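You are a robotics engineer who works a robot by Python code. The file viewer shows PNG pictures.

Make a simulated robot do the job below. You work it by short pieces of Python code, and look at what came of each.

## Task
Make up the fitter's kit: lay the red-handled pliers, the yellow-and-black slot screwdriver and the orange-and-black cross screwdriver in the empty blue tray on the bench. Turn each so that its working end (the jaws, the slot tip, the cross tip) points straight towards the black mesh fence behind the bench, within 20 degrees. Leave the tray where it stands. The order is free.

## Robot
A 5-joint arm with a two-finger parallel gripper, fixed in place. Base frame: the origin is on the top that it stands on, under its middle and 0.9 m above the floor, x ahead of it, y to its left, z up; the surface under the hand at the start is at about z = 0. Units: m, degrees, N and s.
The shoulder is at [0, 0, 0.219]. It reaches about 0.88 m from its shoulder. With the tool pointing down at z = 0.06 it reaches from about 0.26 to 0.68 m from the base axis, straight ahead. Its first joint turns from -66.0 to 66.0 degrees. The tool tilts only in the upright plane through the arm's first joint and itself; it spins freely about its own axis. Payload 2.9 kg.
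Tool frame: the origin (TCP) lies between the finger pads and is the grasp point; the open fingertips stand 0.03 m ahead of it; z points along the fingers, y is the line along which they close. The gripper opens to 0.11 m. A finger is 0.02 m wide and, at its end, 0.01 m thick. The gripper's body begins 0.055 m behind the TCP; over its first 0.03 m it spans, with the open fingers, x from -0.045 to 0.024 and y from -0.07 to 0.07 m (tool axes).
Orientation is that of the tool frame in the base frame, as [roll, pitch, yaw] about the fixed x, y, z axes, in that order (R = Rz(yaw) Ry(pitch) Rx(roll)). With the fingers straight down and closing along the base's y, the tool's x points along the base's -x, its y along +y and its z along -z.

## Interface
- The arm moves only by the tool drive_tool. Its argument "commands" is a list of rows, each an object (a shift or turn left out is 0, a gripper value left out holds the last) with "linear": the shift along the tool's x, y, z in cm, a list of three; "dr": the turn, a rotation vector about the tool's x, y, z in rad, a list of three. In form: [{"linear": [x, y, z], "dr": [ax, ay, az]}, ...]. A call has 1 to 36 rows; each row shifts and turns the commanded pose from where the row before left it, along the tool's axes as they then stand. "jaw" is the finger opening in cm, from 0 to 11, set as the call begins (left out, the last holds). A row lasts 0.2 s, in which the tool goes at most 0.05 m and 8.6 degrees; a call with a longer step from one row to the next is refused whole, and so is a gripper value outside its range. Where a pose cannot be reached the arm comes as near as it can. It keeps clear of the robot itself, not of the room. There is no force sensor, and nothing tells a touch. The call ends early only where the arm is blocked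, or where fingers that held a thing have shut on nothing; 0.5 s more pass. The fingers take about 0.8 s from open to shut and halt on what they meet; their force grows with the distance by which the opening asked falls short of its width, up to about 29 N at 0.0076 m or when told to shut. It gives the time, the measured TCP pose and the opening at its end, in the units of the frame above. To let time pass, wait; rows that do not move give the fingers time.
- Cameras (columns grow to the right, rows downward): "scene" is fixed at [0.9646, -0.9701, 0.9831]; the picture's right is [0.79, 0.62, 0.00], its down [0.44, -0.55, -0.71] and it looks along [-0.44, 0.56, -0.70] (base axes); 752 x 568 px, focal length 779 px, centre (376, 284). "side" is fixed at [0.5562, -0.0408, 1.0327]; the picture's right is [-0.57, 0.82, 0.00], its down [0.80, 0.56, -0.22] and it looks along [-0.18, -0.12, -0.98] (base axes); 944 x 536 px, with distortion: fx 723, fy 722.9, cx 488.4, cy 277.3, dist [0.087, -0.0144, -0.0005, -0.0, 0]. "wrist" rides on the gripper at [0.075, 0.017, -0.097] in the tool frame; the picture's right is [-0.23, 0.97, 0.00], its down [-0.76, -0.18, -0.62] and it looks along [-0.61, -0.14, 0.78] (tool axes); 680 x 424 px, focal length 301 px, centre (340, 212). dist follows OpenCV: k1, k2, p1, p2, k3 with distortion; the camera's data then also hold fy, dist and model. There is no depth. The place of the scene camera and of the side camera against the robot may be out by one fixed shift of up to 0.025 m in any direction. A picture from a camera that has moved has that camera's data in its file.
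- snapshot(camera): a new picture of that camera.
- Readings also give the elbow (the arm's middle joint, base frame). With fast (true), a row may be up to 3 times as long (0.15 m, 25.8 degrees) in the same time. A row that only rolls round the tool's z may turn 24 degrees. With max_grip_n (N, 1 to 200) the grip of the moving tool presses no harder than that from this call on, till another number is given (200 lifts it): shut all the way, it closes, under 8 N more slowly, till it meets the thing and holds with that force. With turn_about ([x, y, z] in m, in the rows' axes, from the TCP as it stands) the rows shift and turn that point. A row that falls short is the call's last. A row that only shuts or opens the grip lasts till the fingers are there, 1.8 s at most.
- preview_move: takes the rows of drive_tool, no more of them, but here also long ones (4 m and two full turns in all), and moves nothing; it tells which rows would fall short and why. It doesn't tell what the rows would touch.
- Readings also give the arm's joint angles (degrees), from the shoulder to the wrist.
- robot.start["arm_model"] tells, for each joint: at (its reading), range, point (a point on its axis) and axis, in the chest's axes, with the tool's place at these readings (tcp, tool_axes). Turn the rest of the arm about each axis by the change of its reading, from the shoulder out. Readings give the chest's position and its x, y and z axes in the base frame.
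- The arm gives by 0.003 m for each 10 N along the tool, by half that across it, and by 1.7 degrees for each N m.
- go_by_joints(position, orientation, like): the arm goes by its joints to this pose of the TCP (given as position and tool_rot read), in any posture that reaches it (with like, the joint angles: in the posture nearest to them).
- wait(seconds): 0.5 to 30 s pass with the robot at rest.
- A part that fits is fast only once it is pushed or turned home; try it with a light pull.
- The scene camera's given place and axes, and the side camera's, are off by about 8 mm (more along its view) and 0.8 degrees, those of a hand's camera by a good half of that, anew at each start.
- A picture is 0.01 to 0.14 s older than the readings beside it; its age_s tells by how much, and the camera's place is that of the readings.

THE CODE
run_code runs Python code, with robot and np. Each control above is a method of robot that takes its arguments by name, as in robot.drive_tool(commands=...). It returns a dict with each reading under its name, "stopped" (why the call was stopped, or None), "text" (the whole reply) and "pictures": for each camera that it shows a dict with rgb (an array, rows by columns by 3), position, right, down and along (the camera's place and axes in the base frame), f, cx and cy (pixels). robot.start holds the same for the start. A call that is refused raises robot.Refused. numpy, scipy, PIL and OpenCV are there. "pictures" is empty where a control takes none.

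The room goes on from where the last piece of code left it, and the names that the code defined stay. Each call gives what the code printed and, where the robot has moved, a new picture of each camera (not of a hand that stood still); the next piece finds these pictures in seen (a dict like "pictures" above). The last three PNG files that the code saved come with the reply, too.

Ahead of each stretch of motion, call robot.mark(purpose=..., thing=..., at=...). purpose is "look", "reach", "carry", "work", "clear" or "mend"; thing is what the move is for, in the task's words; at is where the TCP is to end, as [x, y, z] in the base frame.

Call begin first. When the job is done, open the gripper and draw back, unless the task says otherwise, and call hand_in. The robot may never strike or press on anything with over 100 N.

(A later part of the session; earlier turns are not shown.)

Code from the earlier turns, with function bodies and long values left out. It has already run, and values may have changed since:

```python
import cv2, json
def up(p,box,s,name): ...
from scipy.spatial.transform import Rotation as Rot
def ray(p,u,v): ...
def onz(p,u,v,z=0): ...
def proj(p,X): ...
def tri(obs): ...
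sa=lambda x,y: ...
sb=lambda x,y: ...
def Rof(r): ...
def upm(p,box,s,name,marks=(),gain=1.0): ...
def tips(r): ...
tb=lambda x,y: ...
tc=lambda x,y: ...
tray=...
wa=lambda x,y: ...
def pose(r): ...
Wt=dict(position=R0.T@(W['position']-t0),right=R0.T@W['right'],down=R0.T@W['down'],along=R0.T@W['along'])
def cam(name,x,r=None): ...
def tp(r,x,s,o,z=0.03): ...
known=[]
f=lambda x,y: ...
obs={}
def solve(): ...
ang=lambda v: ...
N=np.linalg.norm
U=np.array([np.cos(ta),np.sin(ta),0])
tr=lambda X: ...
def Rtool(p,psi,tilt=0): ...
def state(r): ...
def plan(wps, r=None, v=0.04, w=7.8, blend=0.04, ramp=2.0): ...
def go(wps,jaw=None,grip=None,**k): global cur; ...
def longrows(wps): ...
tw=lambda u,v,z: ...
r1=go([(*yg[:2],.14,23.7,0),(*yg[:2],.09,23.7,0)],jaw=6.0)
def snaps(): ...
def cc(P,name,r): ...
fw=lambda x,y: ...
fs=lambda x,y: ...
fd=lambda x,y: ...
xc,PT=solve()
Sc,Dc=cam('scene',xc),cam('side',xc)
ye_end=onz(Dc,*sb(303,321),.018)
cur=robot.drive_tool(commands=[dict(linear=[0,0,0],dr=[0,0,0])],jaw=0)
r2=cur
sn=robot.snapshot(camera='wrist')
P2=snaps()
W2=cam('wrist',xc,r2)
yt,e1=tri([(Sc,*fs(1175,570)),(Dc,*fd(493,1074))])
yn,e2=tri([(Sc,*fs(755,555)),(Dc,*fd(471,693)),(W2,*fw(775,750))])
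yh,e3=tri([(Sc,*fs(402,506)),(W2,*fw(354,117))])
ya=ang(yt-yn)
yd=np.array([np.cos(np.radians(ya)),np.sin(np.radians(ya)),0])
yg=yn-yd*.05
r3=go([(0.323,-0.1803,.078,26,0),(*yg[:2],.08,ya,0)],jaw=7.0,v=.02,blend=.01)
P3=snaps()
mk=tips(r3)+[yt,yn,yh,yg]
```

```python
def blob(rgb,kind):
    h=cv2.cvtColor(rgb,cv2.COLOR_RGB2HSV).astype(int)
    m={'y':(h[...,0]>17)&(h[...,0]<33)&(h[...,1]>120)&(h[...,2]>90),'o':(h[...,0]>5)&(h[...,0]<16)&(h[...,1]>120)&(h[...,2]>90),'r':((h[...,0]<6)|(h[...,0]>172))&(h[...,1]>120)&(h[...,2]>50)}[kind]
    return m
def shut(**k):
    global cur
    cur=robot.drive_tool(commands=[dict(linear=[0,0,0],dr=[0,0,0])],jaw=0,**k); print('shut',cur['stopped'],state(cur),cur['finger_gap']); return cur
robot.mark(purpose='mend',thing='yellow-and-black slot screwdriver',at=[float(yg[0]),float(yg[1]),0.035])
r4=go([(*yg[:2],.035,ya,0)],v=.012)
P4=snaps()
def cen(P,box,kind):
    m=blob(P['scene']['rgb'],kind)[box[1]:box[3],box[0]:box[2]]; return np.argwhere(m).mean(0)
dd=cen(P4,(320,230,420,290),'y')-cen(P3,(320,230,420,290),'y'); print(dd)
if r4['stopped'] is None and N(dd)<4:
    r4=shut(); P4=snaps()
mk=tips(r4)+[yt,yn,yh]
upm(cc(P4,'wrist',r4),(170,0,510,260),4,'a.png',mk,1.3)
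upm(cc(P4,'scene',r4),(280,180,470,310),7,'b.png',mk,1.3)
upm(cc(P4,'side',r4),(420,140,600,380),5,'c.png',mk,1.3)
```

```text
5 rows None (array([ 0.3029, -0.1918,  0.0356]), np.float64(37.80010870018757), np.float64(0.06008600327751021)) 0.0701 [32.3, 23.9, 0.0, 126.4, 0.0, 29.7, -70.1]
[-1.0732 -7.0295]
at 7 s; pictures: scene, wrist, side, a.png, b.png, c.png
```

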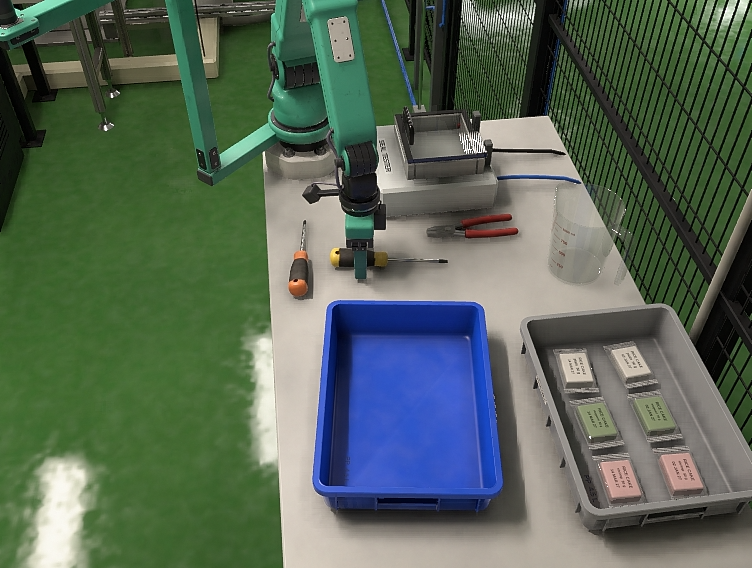

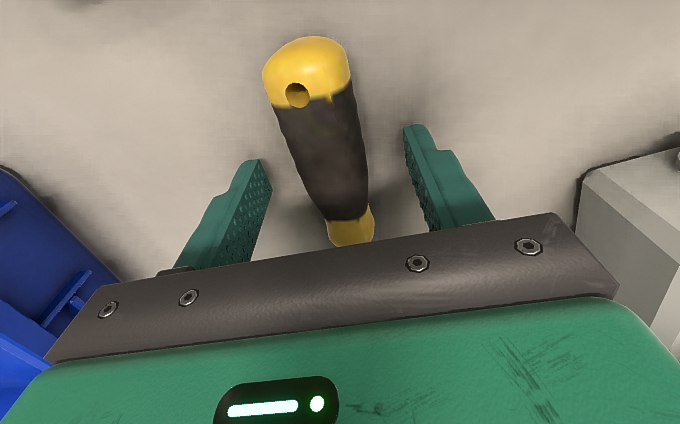

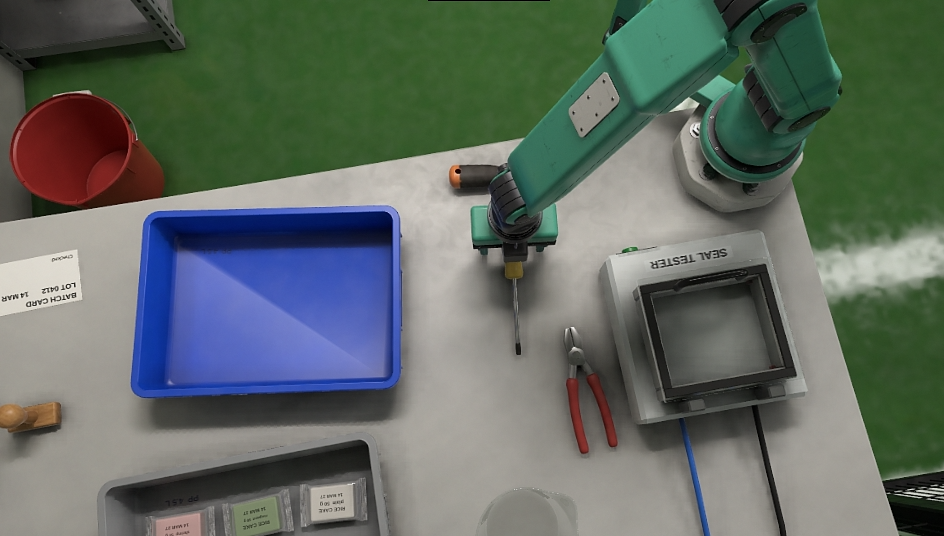

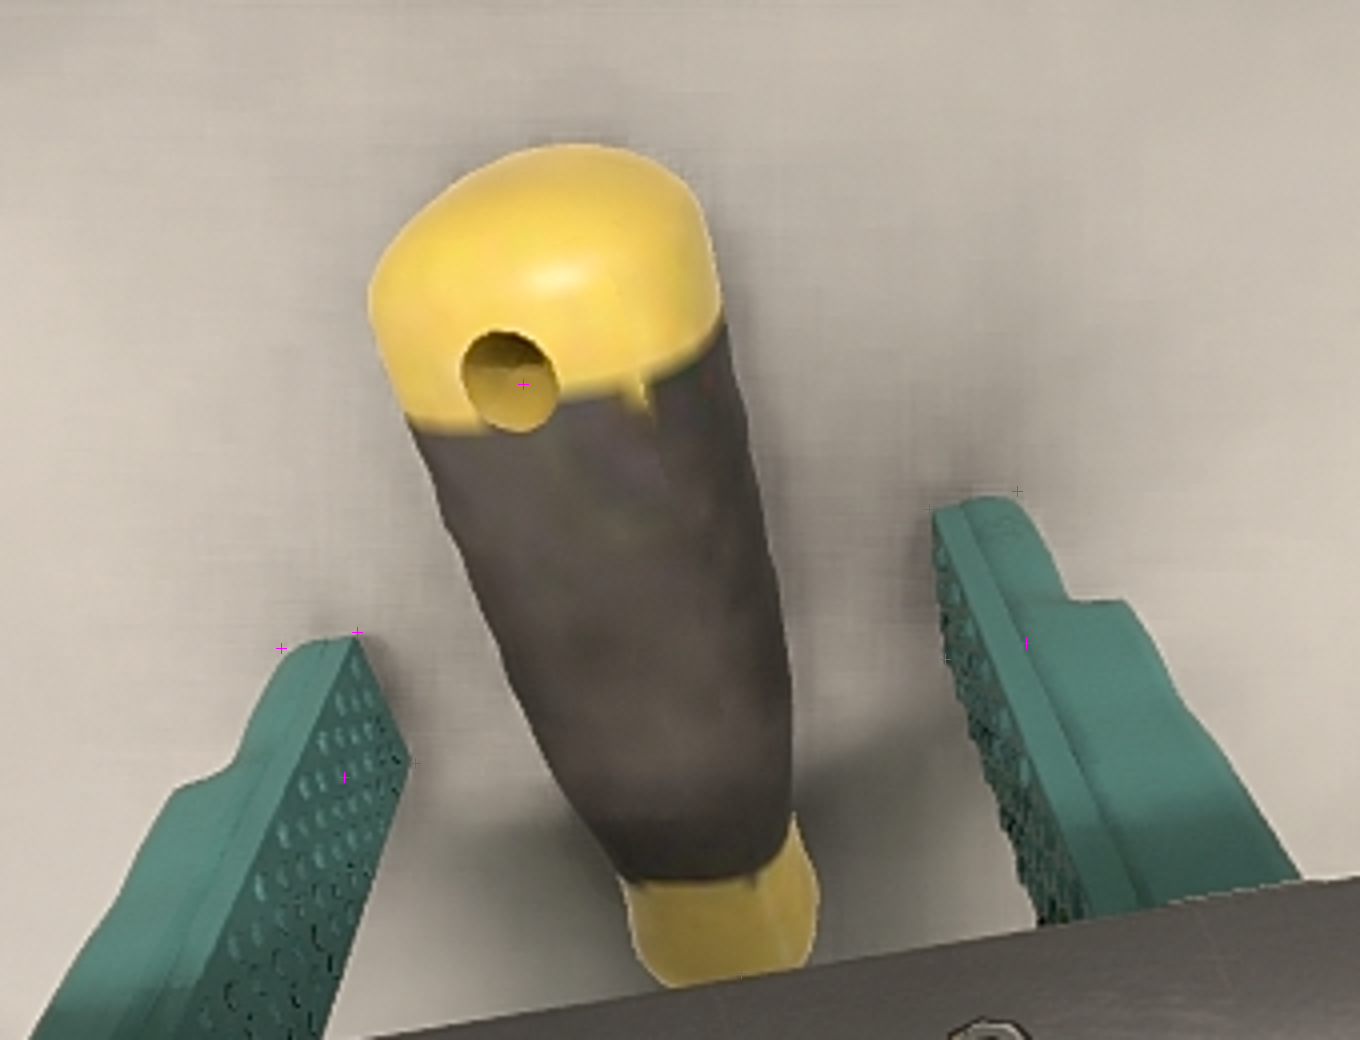

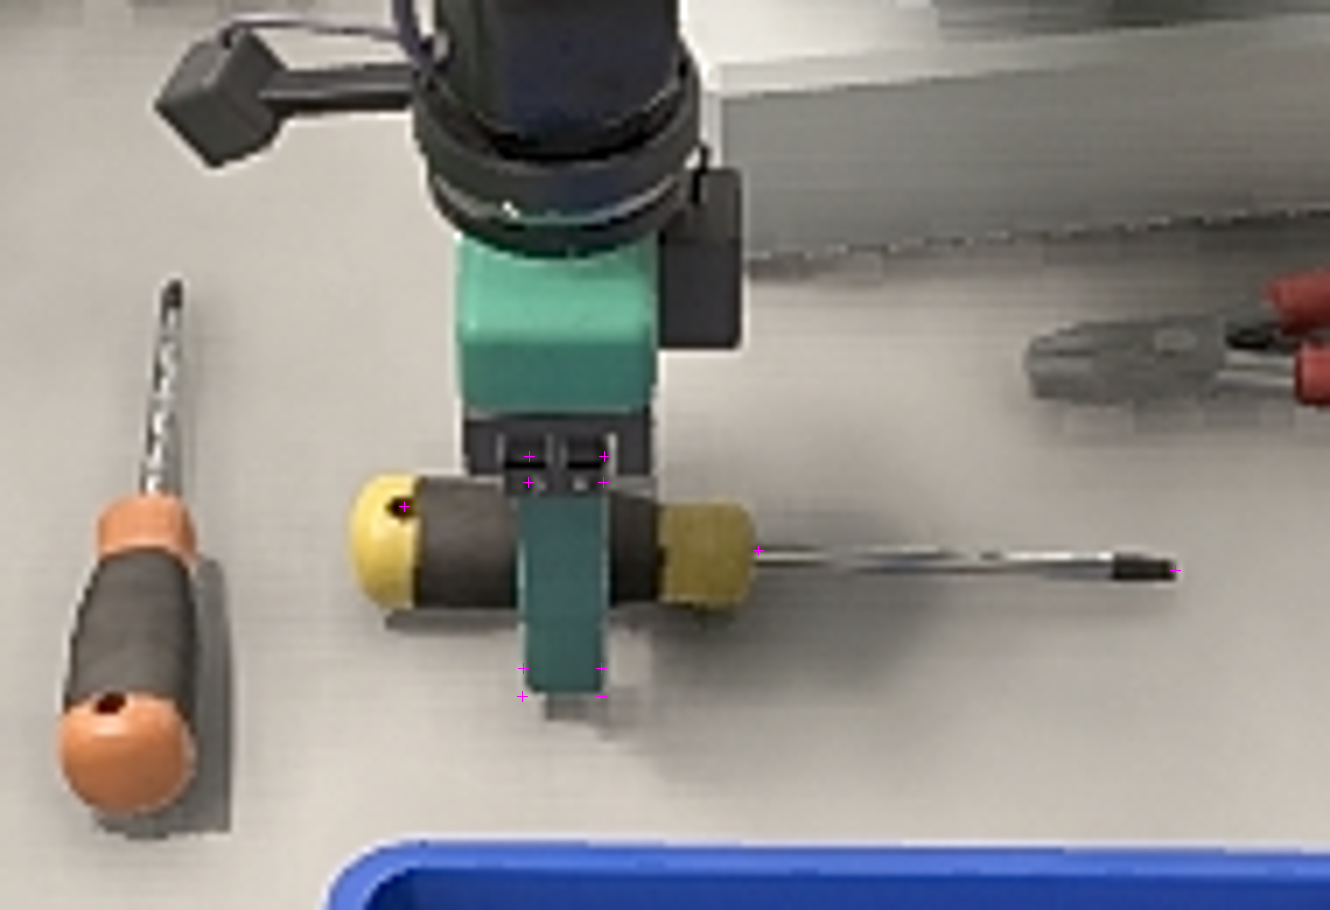

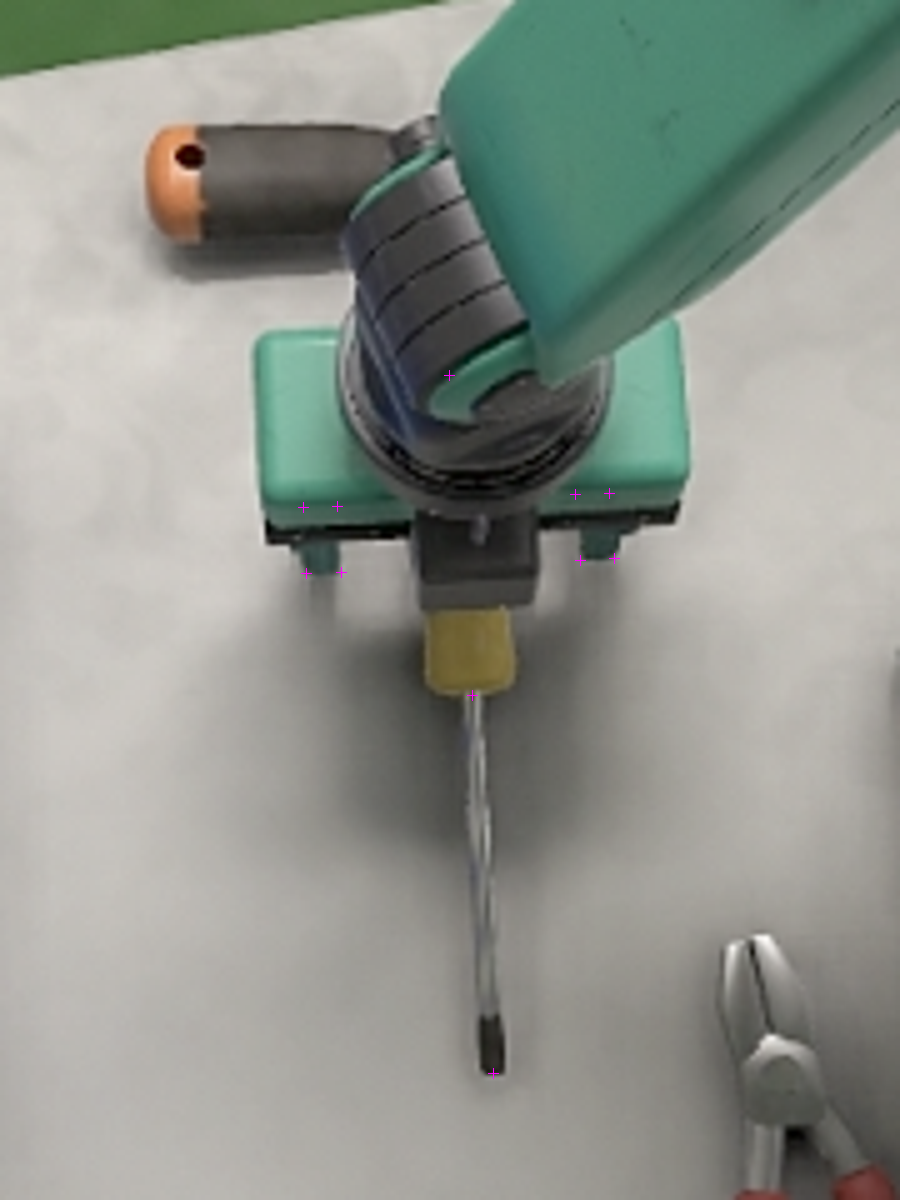

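```python
robot.mark(purpose='reach',thing='yellow-and-black slot screwdriver',at=[float(yg[0]),float(yg[1]),0.035])
r5=shut(); P5=snaps()
mk=tips(r5)+[yt,yn,yh]
upm(cc(P5,'wrist',r5),(170,0,510,260),4,'a.png',mk,1.3)
upm(cc(P5,'scene',r5),(280,180,470,310),7,'b.png',mk,1.3)
upm(cc(P5,'side',r5),(420,140,600,380),5,'c.png',mk,1.3)
```

```text
shut None (array([ 0.3027, -0.1915,  0.0354]), np.float64(37.79994741184041), np.float64(-0.03400669626157425)) 0.0326
at 8 s; pictures: scene, wrist, side, a.png, b.png, c.png
```

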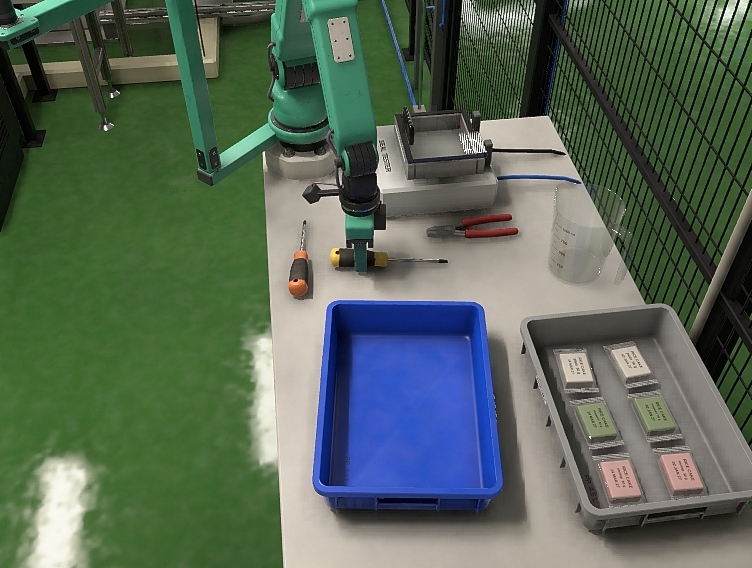

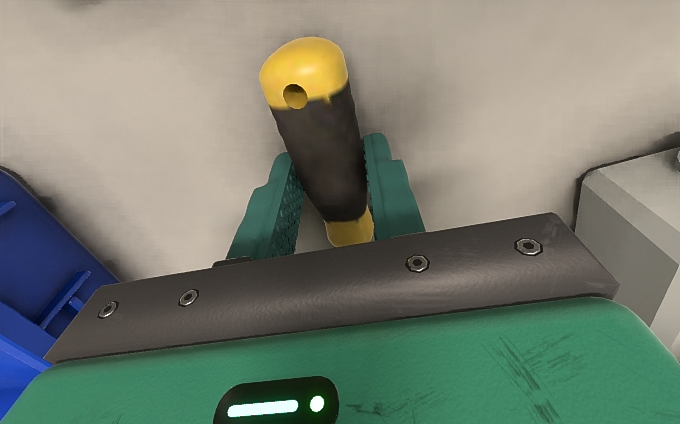

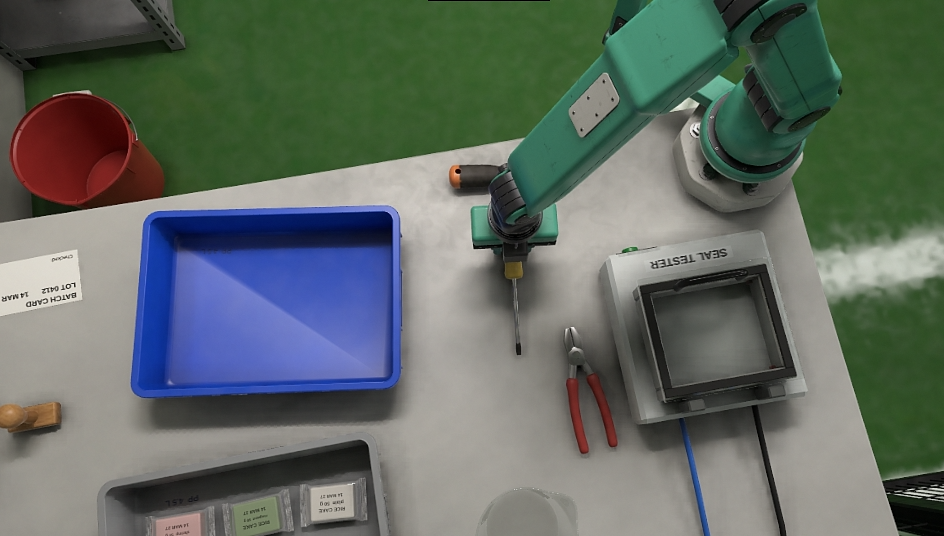

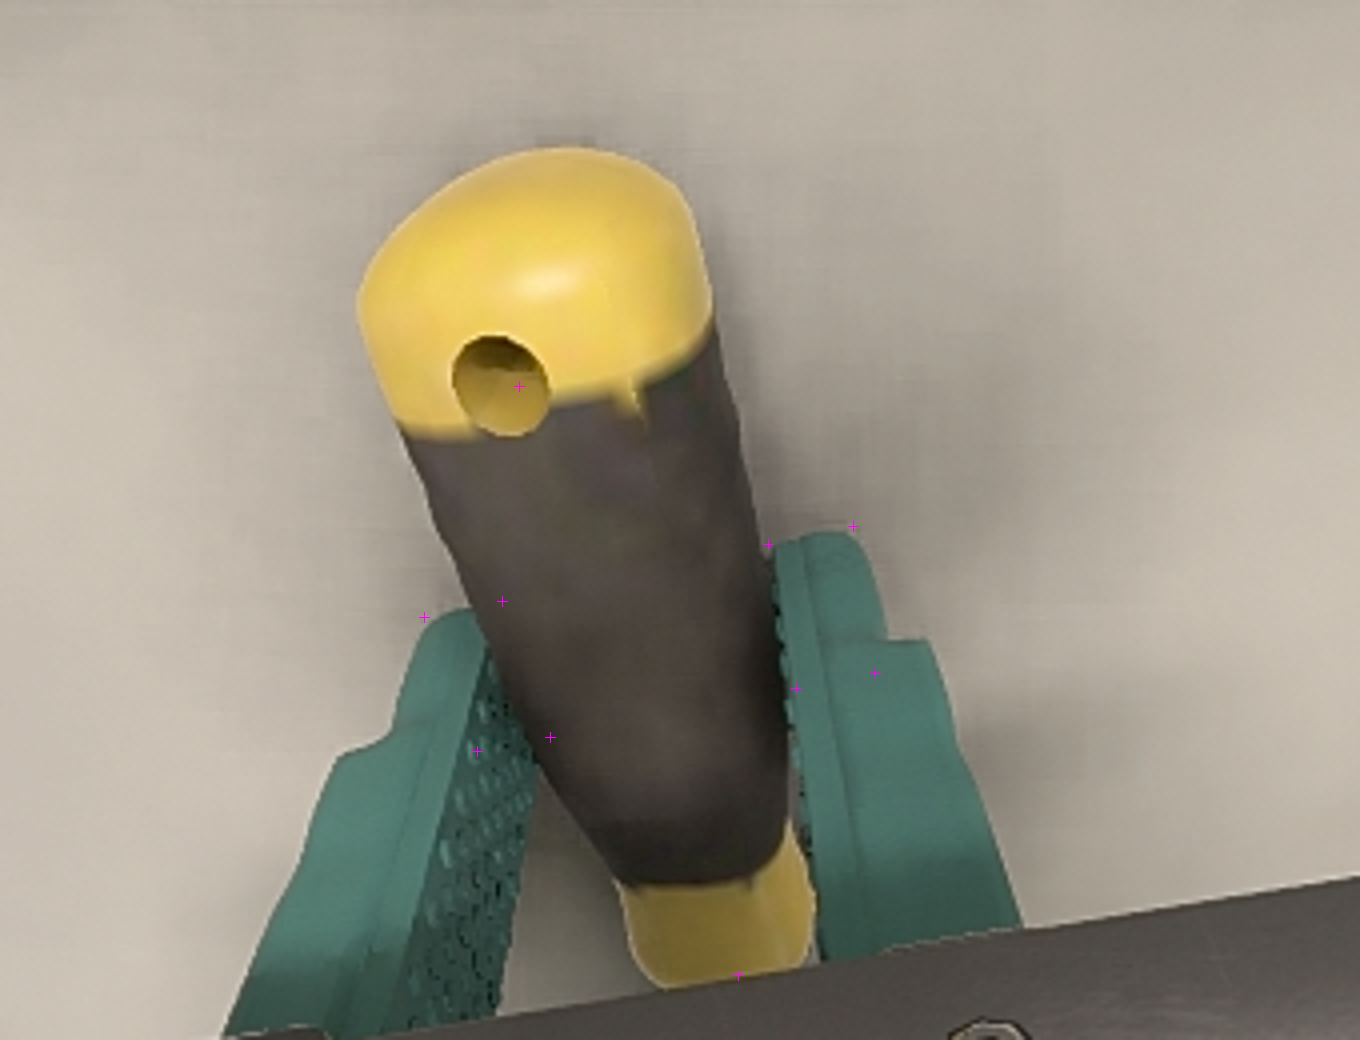

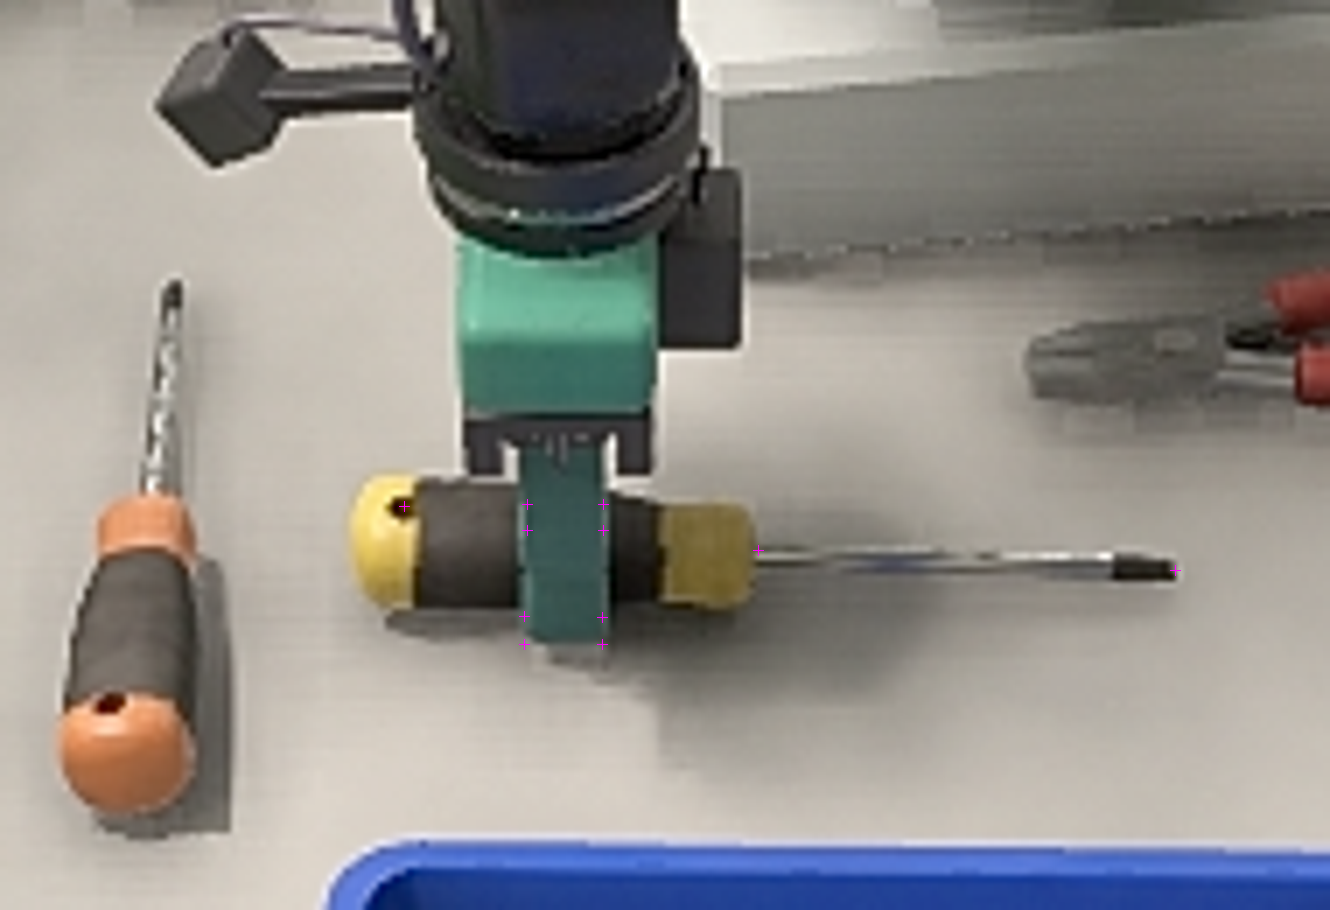

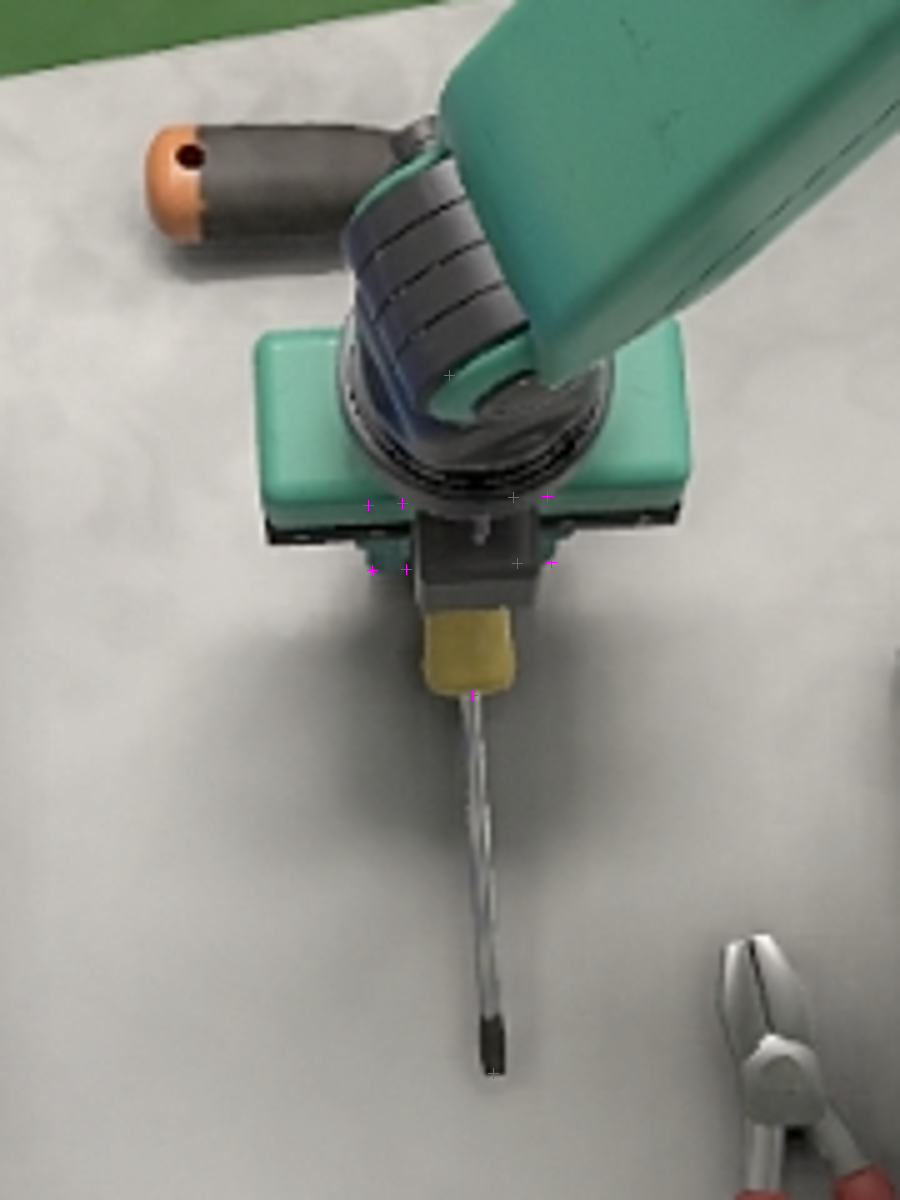

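```python
TC=np.mean([PT[k] for k in tray],0)
t5,R5=pose(r5); y_loc=[R5.T@(X-t5) for X in (yt,yn,yh,yn-yd*.1077+[0,0,.005])]; print(y_loc)
yp=tw(-.050,-.056,.04); print(yp,N(yp[:2]))
robot.mark(purpose='carry',thing='yellow-and-black slot screwdriver',at=yp.tolist())
r6=go([(*t5[:2],.15,40,0),(*yp[:2],.15,55,0),(*yp[:2],.112,55,0)],blend=.05)
P6=snaps()
def held(r,loc): 
    t,R=pose(r); return [t+R@l for l in loc]
mk=tips(r6)+held(r6,y_loc)+[PT[k] for k in tray]+[tw(s*.117,v,.071) for s in(-1,1) for v in np.arange(-.12,.13,.04)]
upm(cc(P6,'wrist',r6),(0,0,680,300),2,'a.png',mk+[tw(-.11,v,.004) for v in np.arange(-.12,.13,.04)],1.4)
upm(cc(P6,'scene',r6),(300,270,510,430),6,'b.png',mk,1.3)
upm(cc(P6,'side',r6),(230,180,420,410),5,'c.png',mk,1.3)
```

```text
[array([-0.159 ,  0.0004,  0.0289]), array([-0.0504,  0.0005,  0.0222]), array([ 0.0407, -0.0016,  0.0047]), array([0.0573, 0.0005, 0.0174])]
[ 0.4896 -0.3951  0.04  ] 0.6291341598974564
12 rows None (array([ 0.4882, -0.3939,  0.1152]), np.float64(54.80033500403201), np.float64(-0.20603359725605566)) 0.0326 [38.9, 55.0, 0.0, 52.3, 0.0, 72.9, -93.7]
at 11 s; pictures: scene, wrist, side, a.png, b.png, c.png
```

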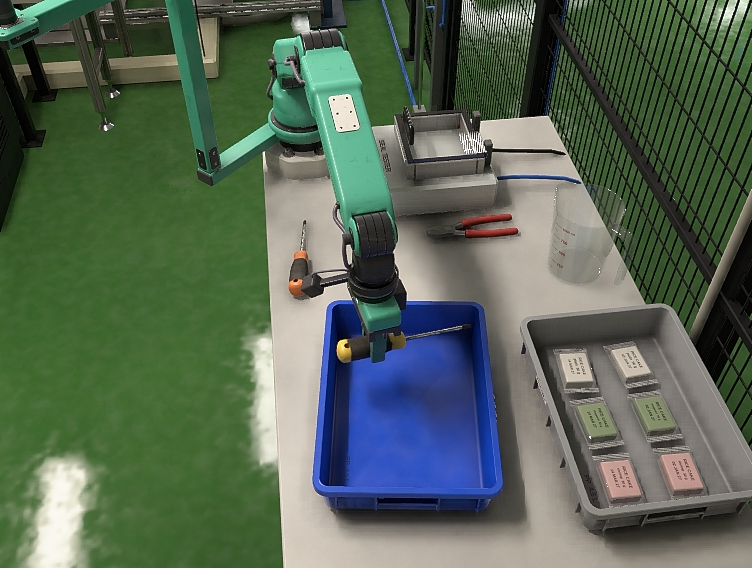

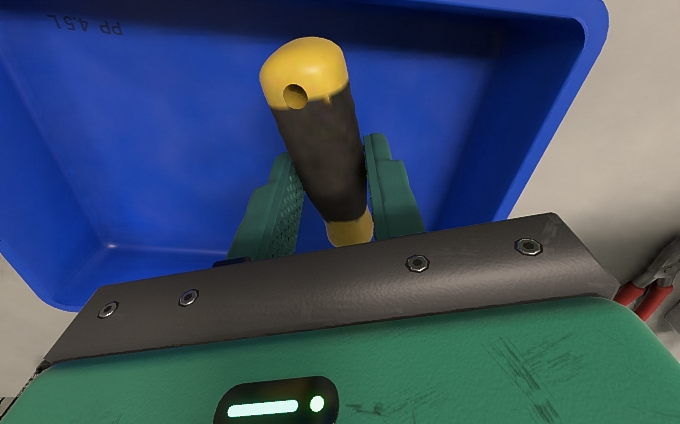

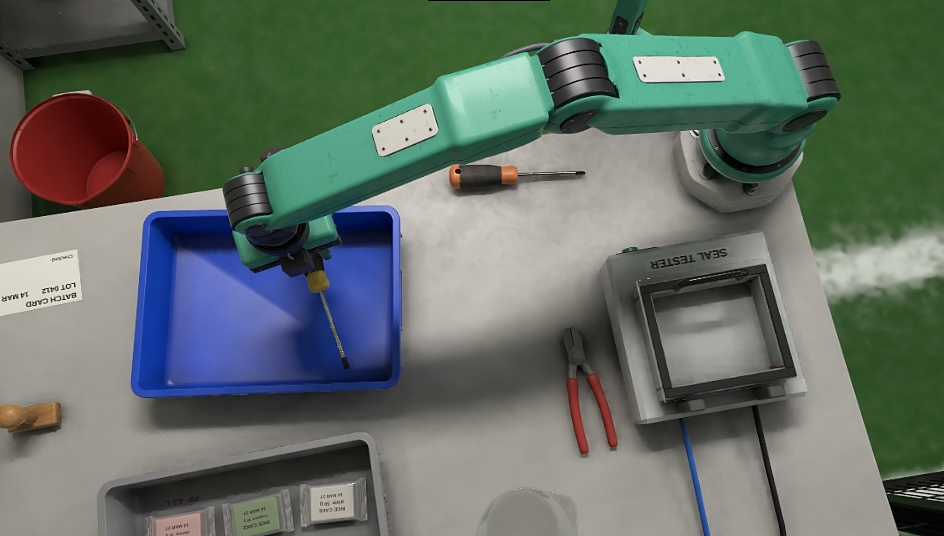

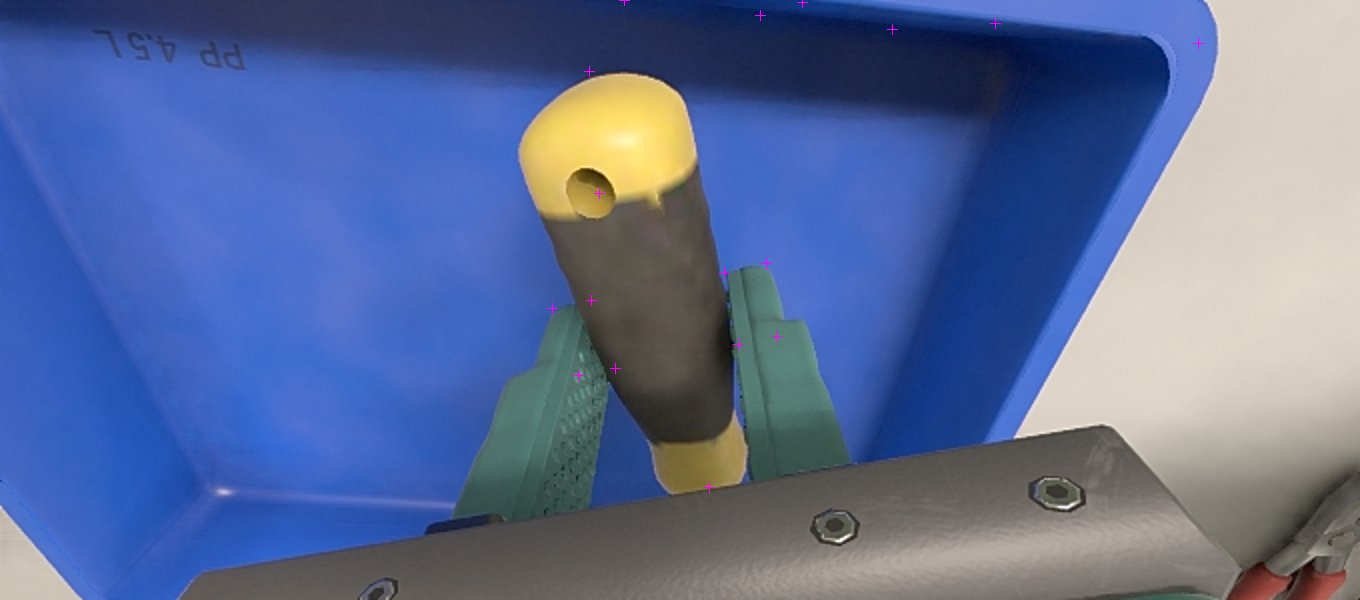

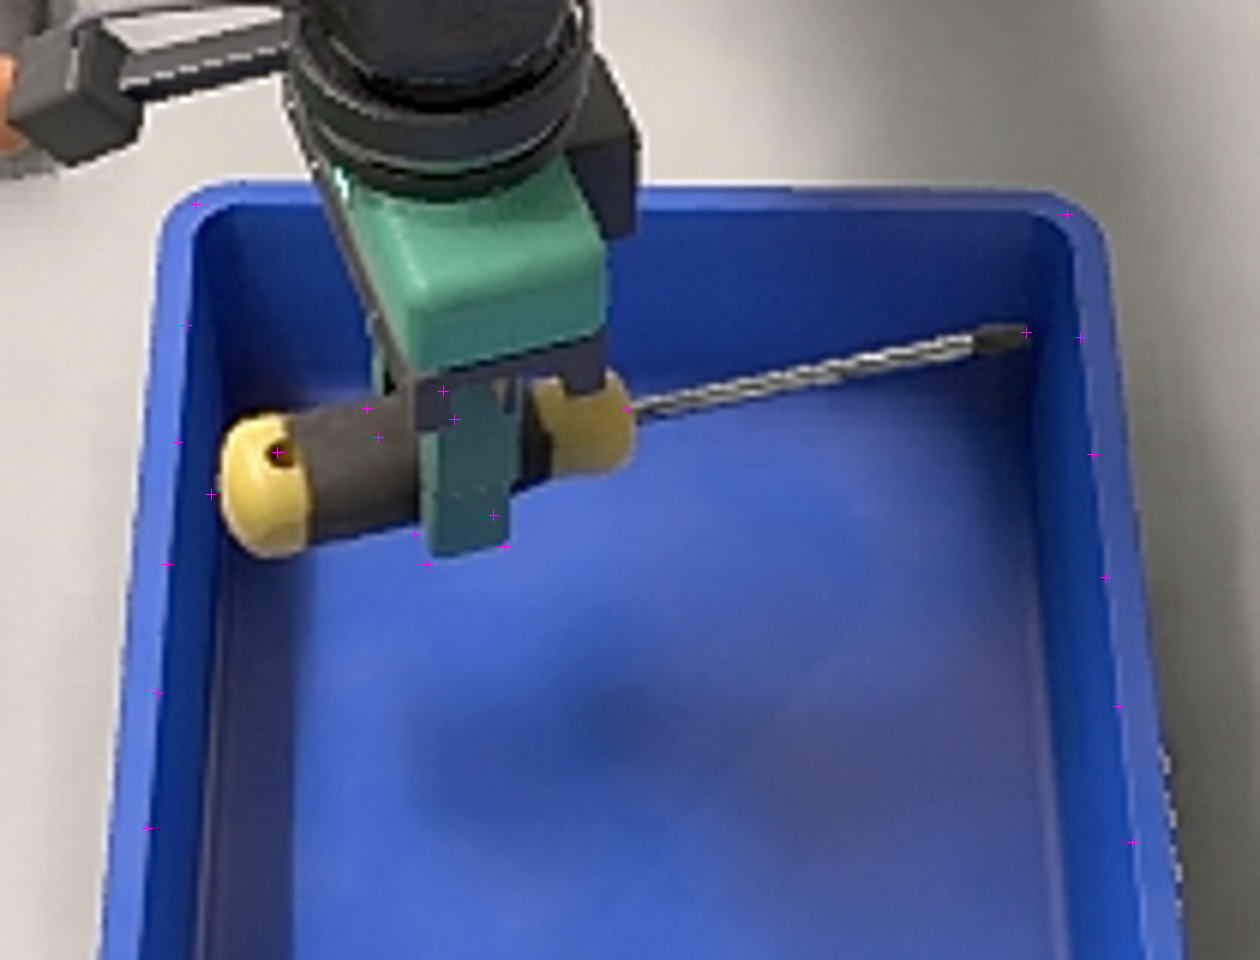

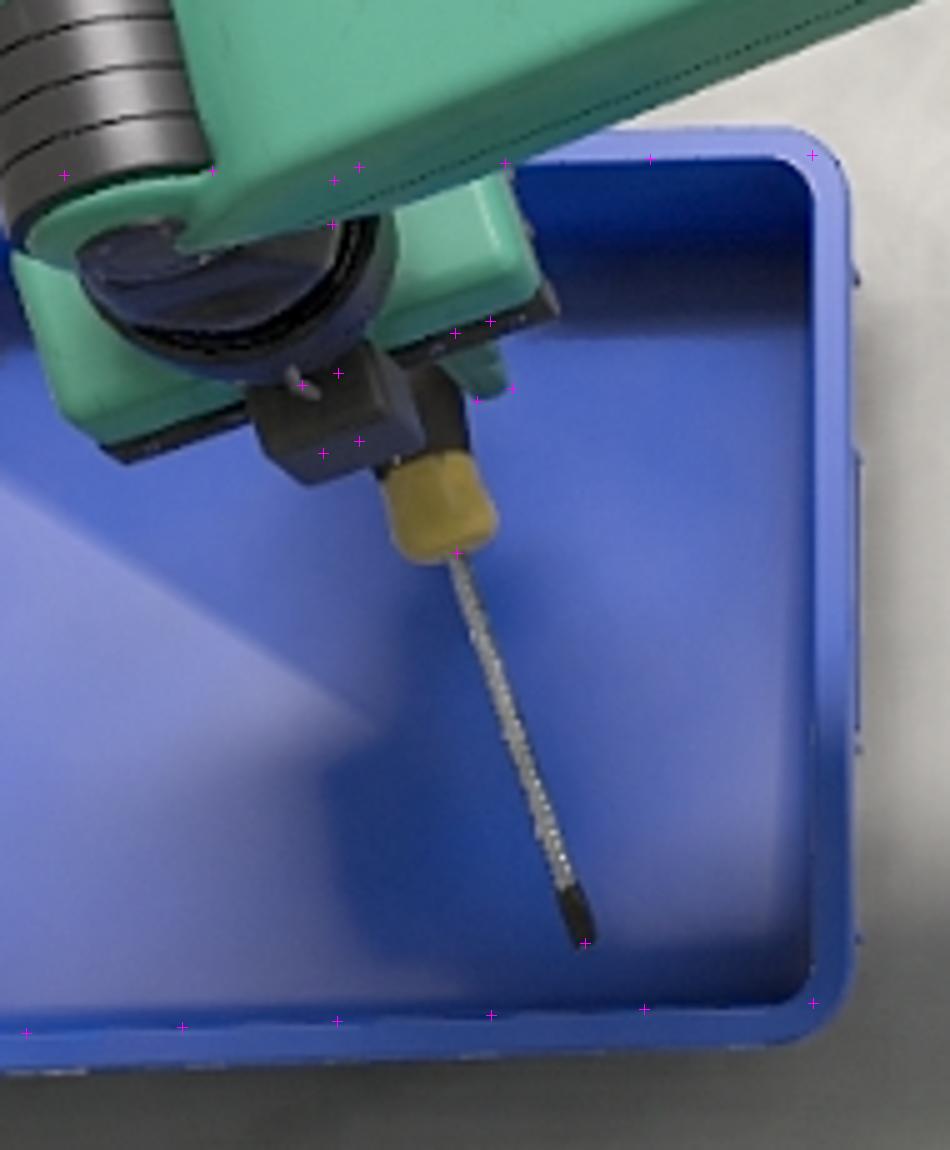

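```python
def fresh(P=None):
    global cur
    w=(P or {}).get('wrist') or robot.snapshot(camera='wrist')['pictures']['wrist']
    A=np.stack([w[k] for k in('right','down','along')],1); B=np.stack([Wt[k] for k in('right','down','along')],1)
    Rr=Rot.from_matrix(A@np.linalg.inv(B)); t=w['position']-Rr.as_matrix()@Wt['position']
    cur=dict(cur,position=t.tolist(),tool_rot=Rr.as_euler('xyz',degrees=True).tolist()); return cur
r6=fresh(P6); print(state(r6))
upm(cc(P6,'wrist',r6),(30,0,150,60),10,'a.png',(),1.8)
upm(cc(P5,'side',r6),(190,238,245,266),20,'b.png',(),1.5)
upm(cc(P6,'scene',r6),(330,445,370,495),20,'c.png',(),1.8)
```

```text
(array([ 0.4885, -0.395 ,  0.1164]), np.float64(54.81202127296278), np.float64(-0.2502725241092775))
at 11 s; pictures: a.png, b.png, c.png
```

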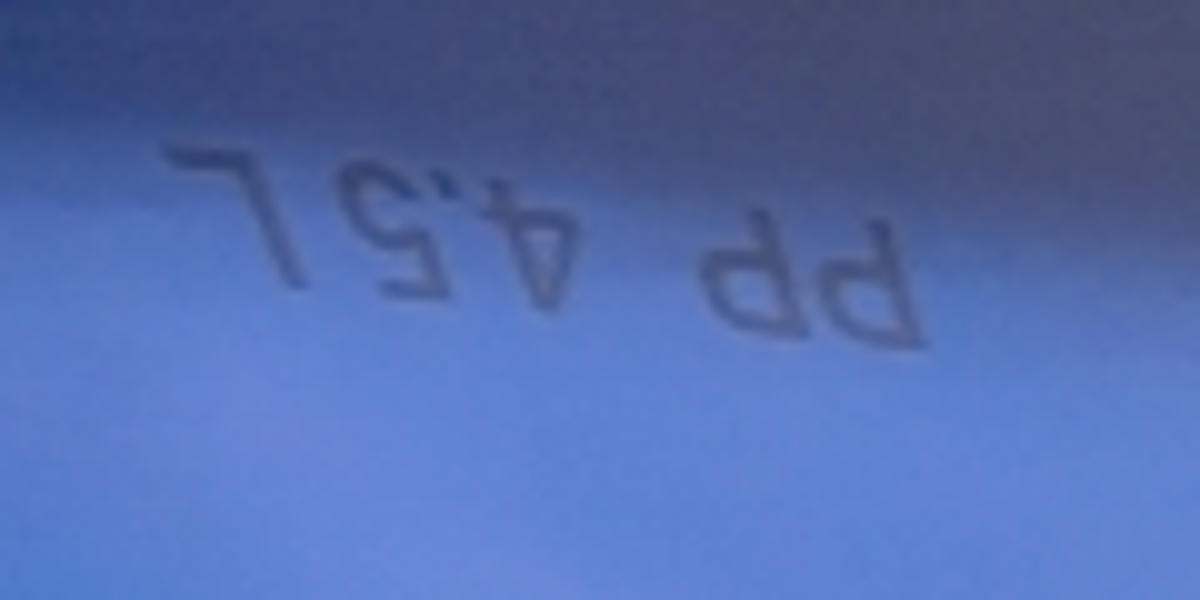

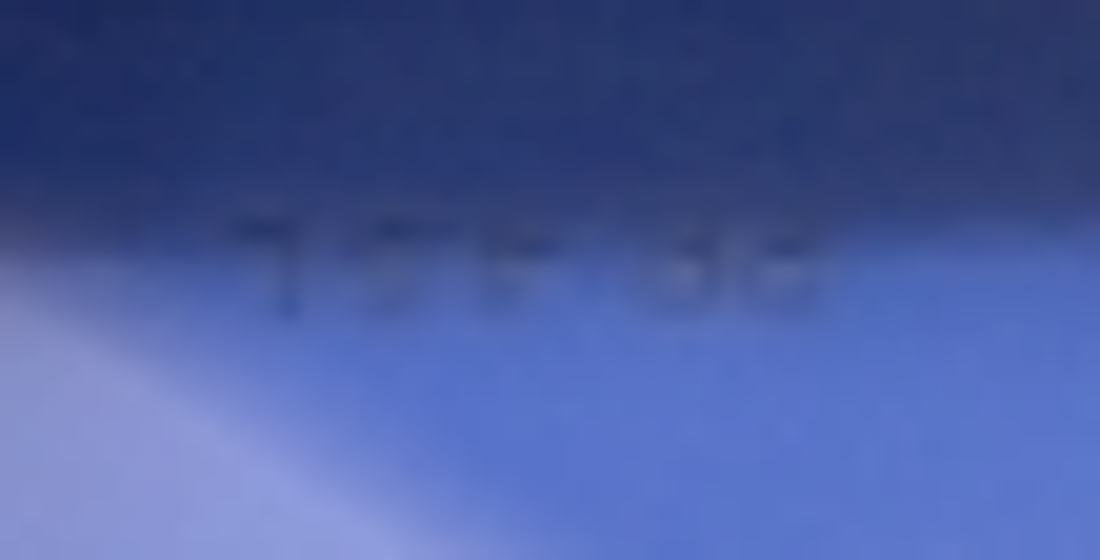

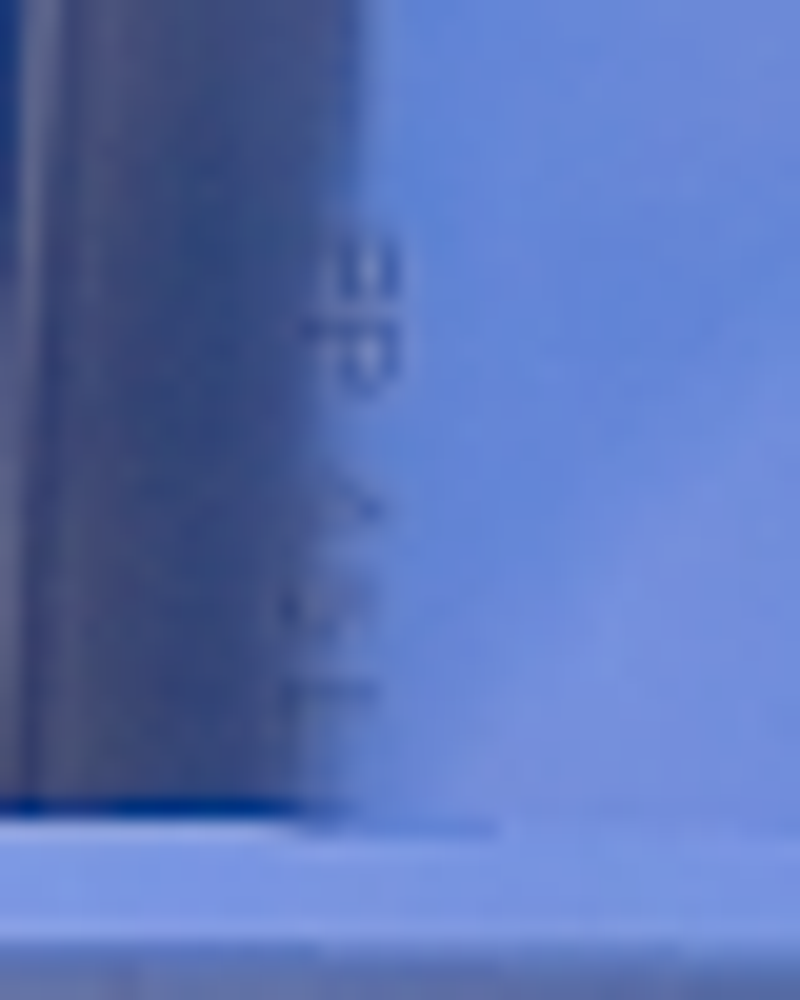

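```python
obs['L']=[('wrist',r6,(30+29.6,28.5),1),('side',r6,(190+286/20,238+314/20),1),('scene',r6,(330+376/20,445+690/20),1)]
obs['P2']=[('wrist',r6,(30+79.8,33.2),1),('side',r6,(190+718/20,238+308/20),1),('scene',r6,(330+395/20,445+330/20),1)]
obs['t1'].append(('wrist',r6,(1196/2,42/2),2))
for a,uv in [((0,-1,1),(470,554))]: known.append(('scene',r6,tp(r6,*a),(300+uv[0]/6,270+uv[1]/6),1))
known.append(('side',r6,tp(r6,-1,1,.5),(230+493/5,180+396/5),1))
xc,PT=solve(); Sc,Dc=cam('scene',xc),cam('side',xc); TC=np.mean([PT[k] for k in tray],0); print(TC)
print([tr(X) for X in held(r6,y_loc)])
print(tr(tri([(Sc,300+1030/6,270+332/6),(Dc,230+586/5,180+947/5)])[0]))
print(state(fresh()), seen['wrist']['position'],P6['wrist']['position'])
```

```text
cost 13.386298543404314 159 max 1.282940966649619
[-0.7535 -1.1909  0.0931 -0.2341 -0.1792  0.2458 -0.8355 -0.5288 -1.1248
 -0.1427 -0.4162 -0.1993 -0.2284 -0.3038  0.0498 -1.2202  0.4986 -1.5466
  0.2406  0.6628 -0.1586]
or_tip [ 0.1454 -0.166   0.0059] [0.0022 0.0016 0.0035]
or_neck [ 0.2089 -0.2455  0.0167] [0.0017 0.0014 0.0025]
ye_tip [ 0.4671 -0.122   0.0064] [0.0014 0.0015 0.003 ]
ye_neck [ 0.3683 -0.1648  0.0157] [0.001  0.0008 0.0016]
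ye_hole [ 0.2828 -0.1985  0.0327] [0.0006 0.0005 0.0021]
pl_piv [ 0.3827 -0.0274  0.0145] [0.0012 0.0015 0.0026]
pl_tip [ 0.355  -0.0571  0.0107] [0.001  0.0013 0.002 ]
pl_h1 [0.4872 0.0558 0.0079] [0.0014 0.0017 0.0022]
pl_h2 [0.4572 0.0836 0.0081] [0.0014 0.0017 0.0023]
t1 [ 0.3705 -0.3489  0.0692] [0.0008 0.0009 0.0015]
t2 [ 0.5584 -0.2091  0.0702] [0.0012 0.0013 0.0024]
t3 [ 0.7549 -0.4731  0.0718] [0.0016 0.0015 0.0025]
t4 [ 0.567  -0.6123  0.0687] [0.0015 0.0015 0.0024]
or_hole [ 0.2593 -0.3175  0.0311] [0.0017 0.0014 0.0029]
L [ 0.5661 -0.5518  0.0036] [0.0011 0.0011 0.0018]
P2 [ 0.5484 -0.5281  0.0033] [0.001  0.001  0.0019]
[ 0.5627 -0.4109  0.07  ]
[array([ 0.1012, -0.1069,  0.0878]), array([-0.0021, -0.0733,  0.0943]), array([-0.0881, -0.0431,  0.1117]), array([-0.1046, -0.04  ,  0.0989])]
[ 0.102  -0.1075  0.086 ]
(array([ 0.4885, -0.395 ,  0.1164]), np.float64(54.81202127296278), np.float64(-0.2502725241092775)) [ 0.431  -0.4463  0.2129] [ 0.431  -0.4463  0.2129]
at 11 s; pictures: none, as the robot has not moved
```

```python
t,psi,tl=state(cur); e=t+U*.001
robot.mark(purpose='carry',thing='yellow-and-black slot screwdriver',at=[float(e[0]),float(e[1]),.04])
r7=go([(*e[:2],t[2]-.075,55,0)],v=.016)
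P7=snaps(); print(state(fresh(P7)))
mk=tips(r7)+held(r7,y_loc)+[PT[k] for k in tray]
upm(cc(P7,'scene',r7),(300,270,510,430),6,'b.png',mk,1.3)
upm(cc(P7,'side',r7),(230,180,420,410),5,'c.png',mk,1.3)
```

```text
7 rows None (array([ 0.489 , -0.3938,  0.0391]), np.float64(54.79999448556902), np.float64(0.09979770167804669)) 0.0326 [38.8, 60.1, 0.0, 55.9, 0.0, 63.8, -93.7]
(array([ 0.4886, -0.3934,  0.0385]), np.float64(54.82406968529483), np.float64(0.26683272114854956))
at 13 s; pictures: scene, wrist, side, b.png, c.png
```

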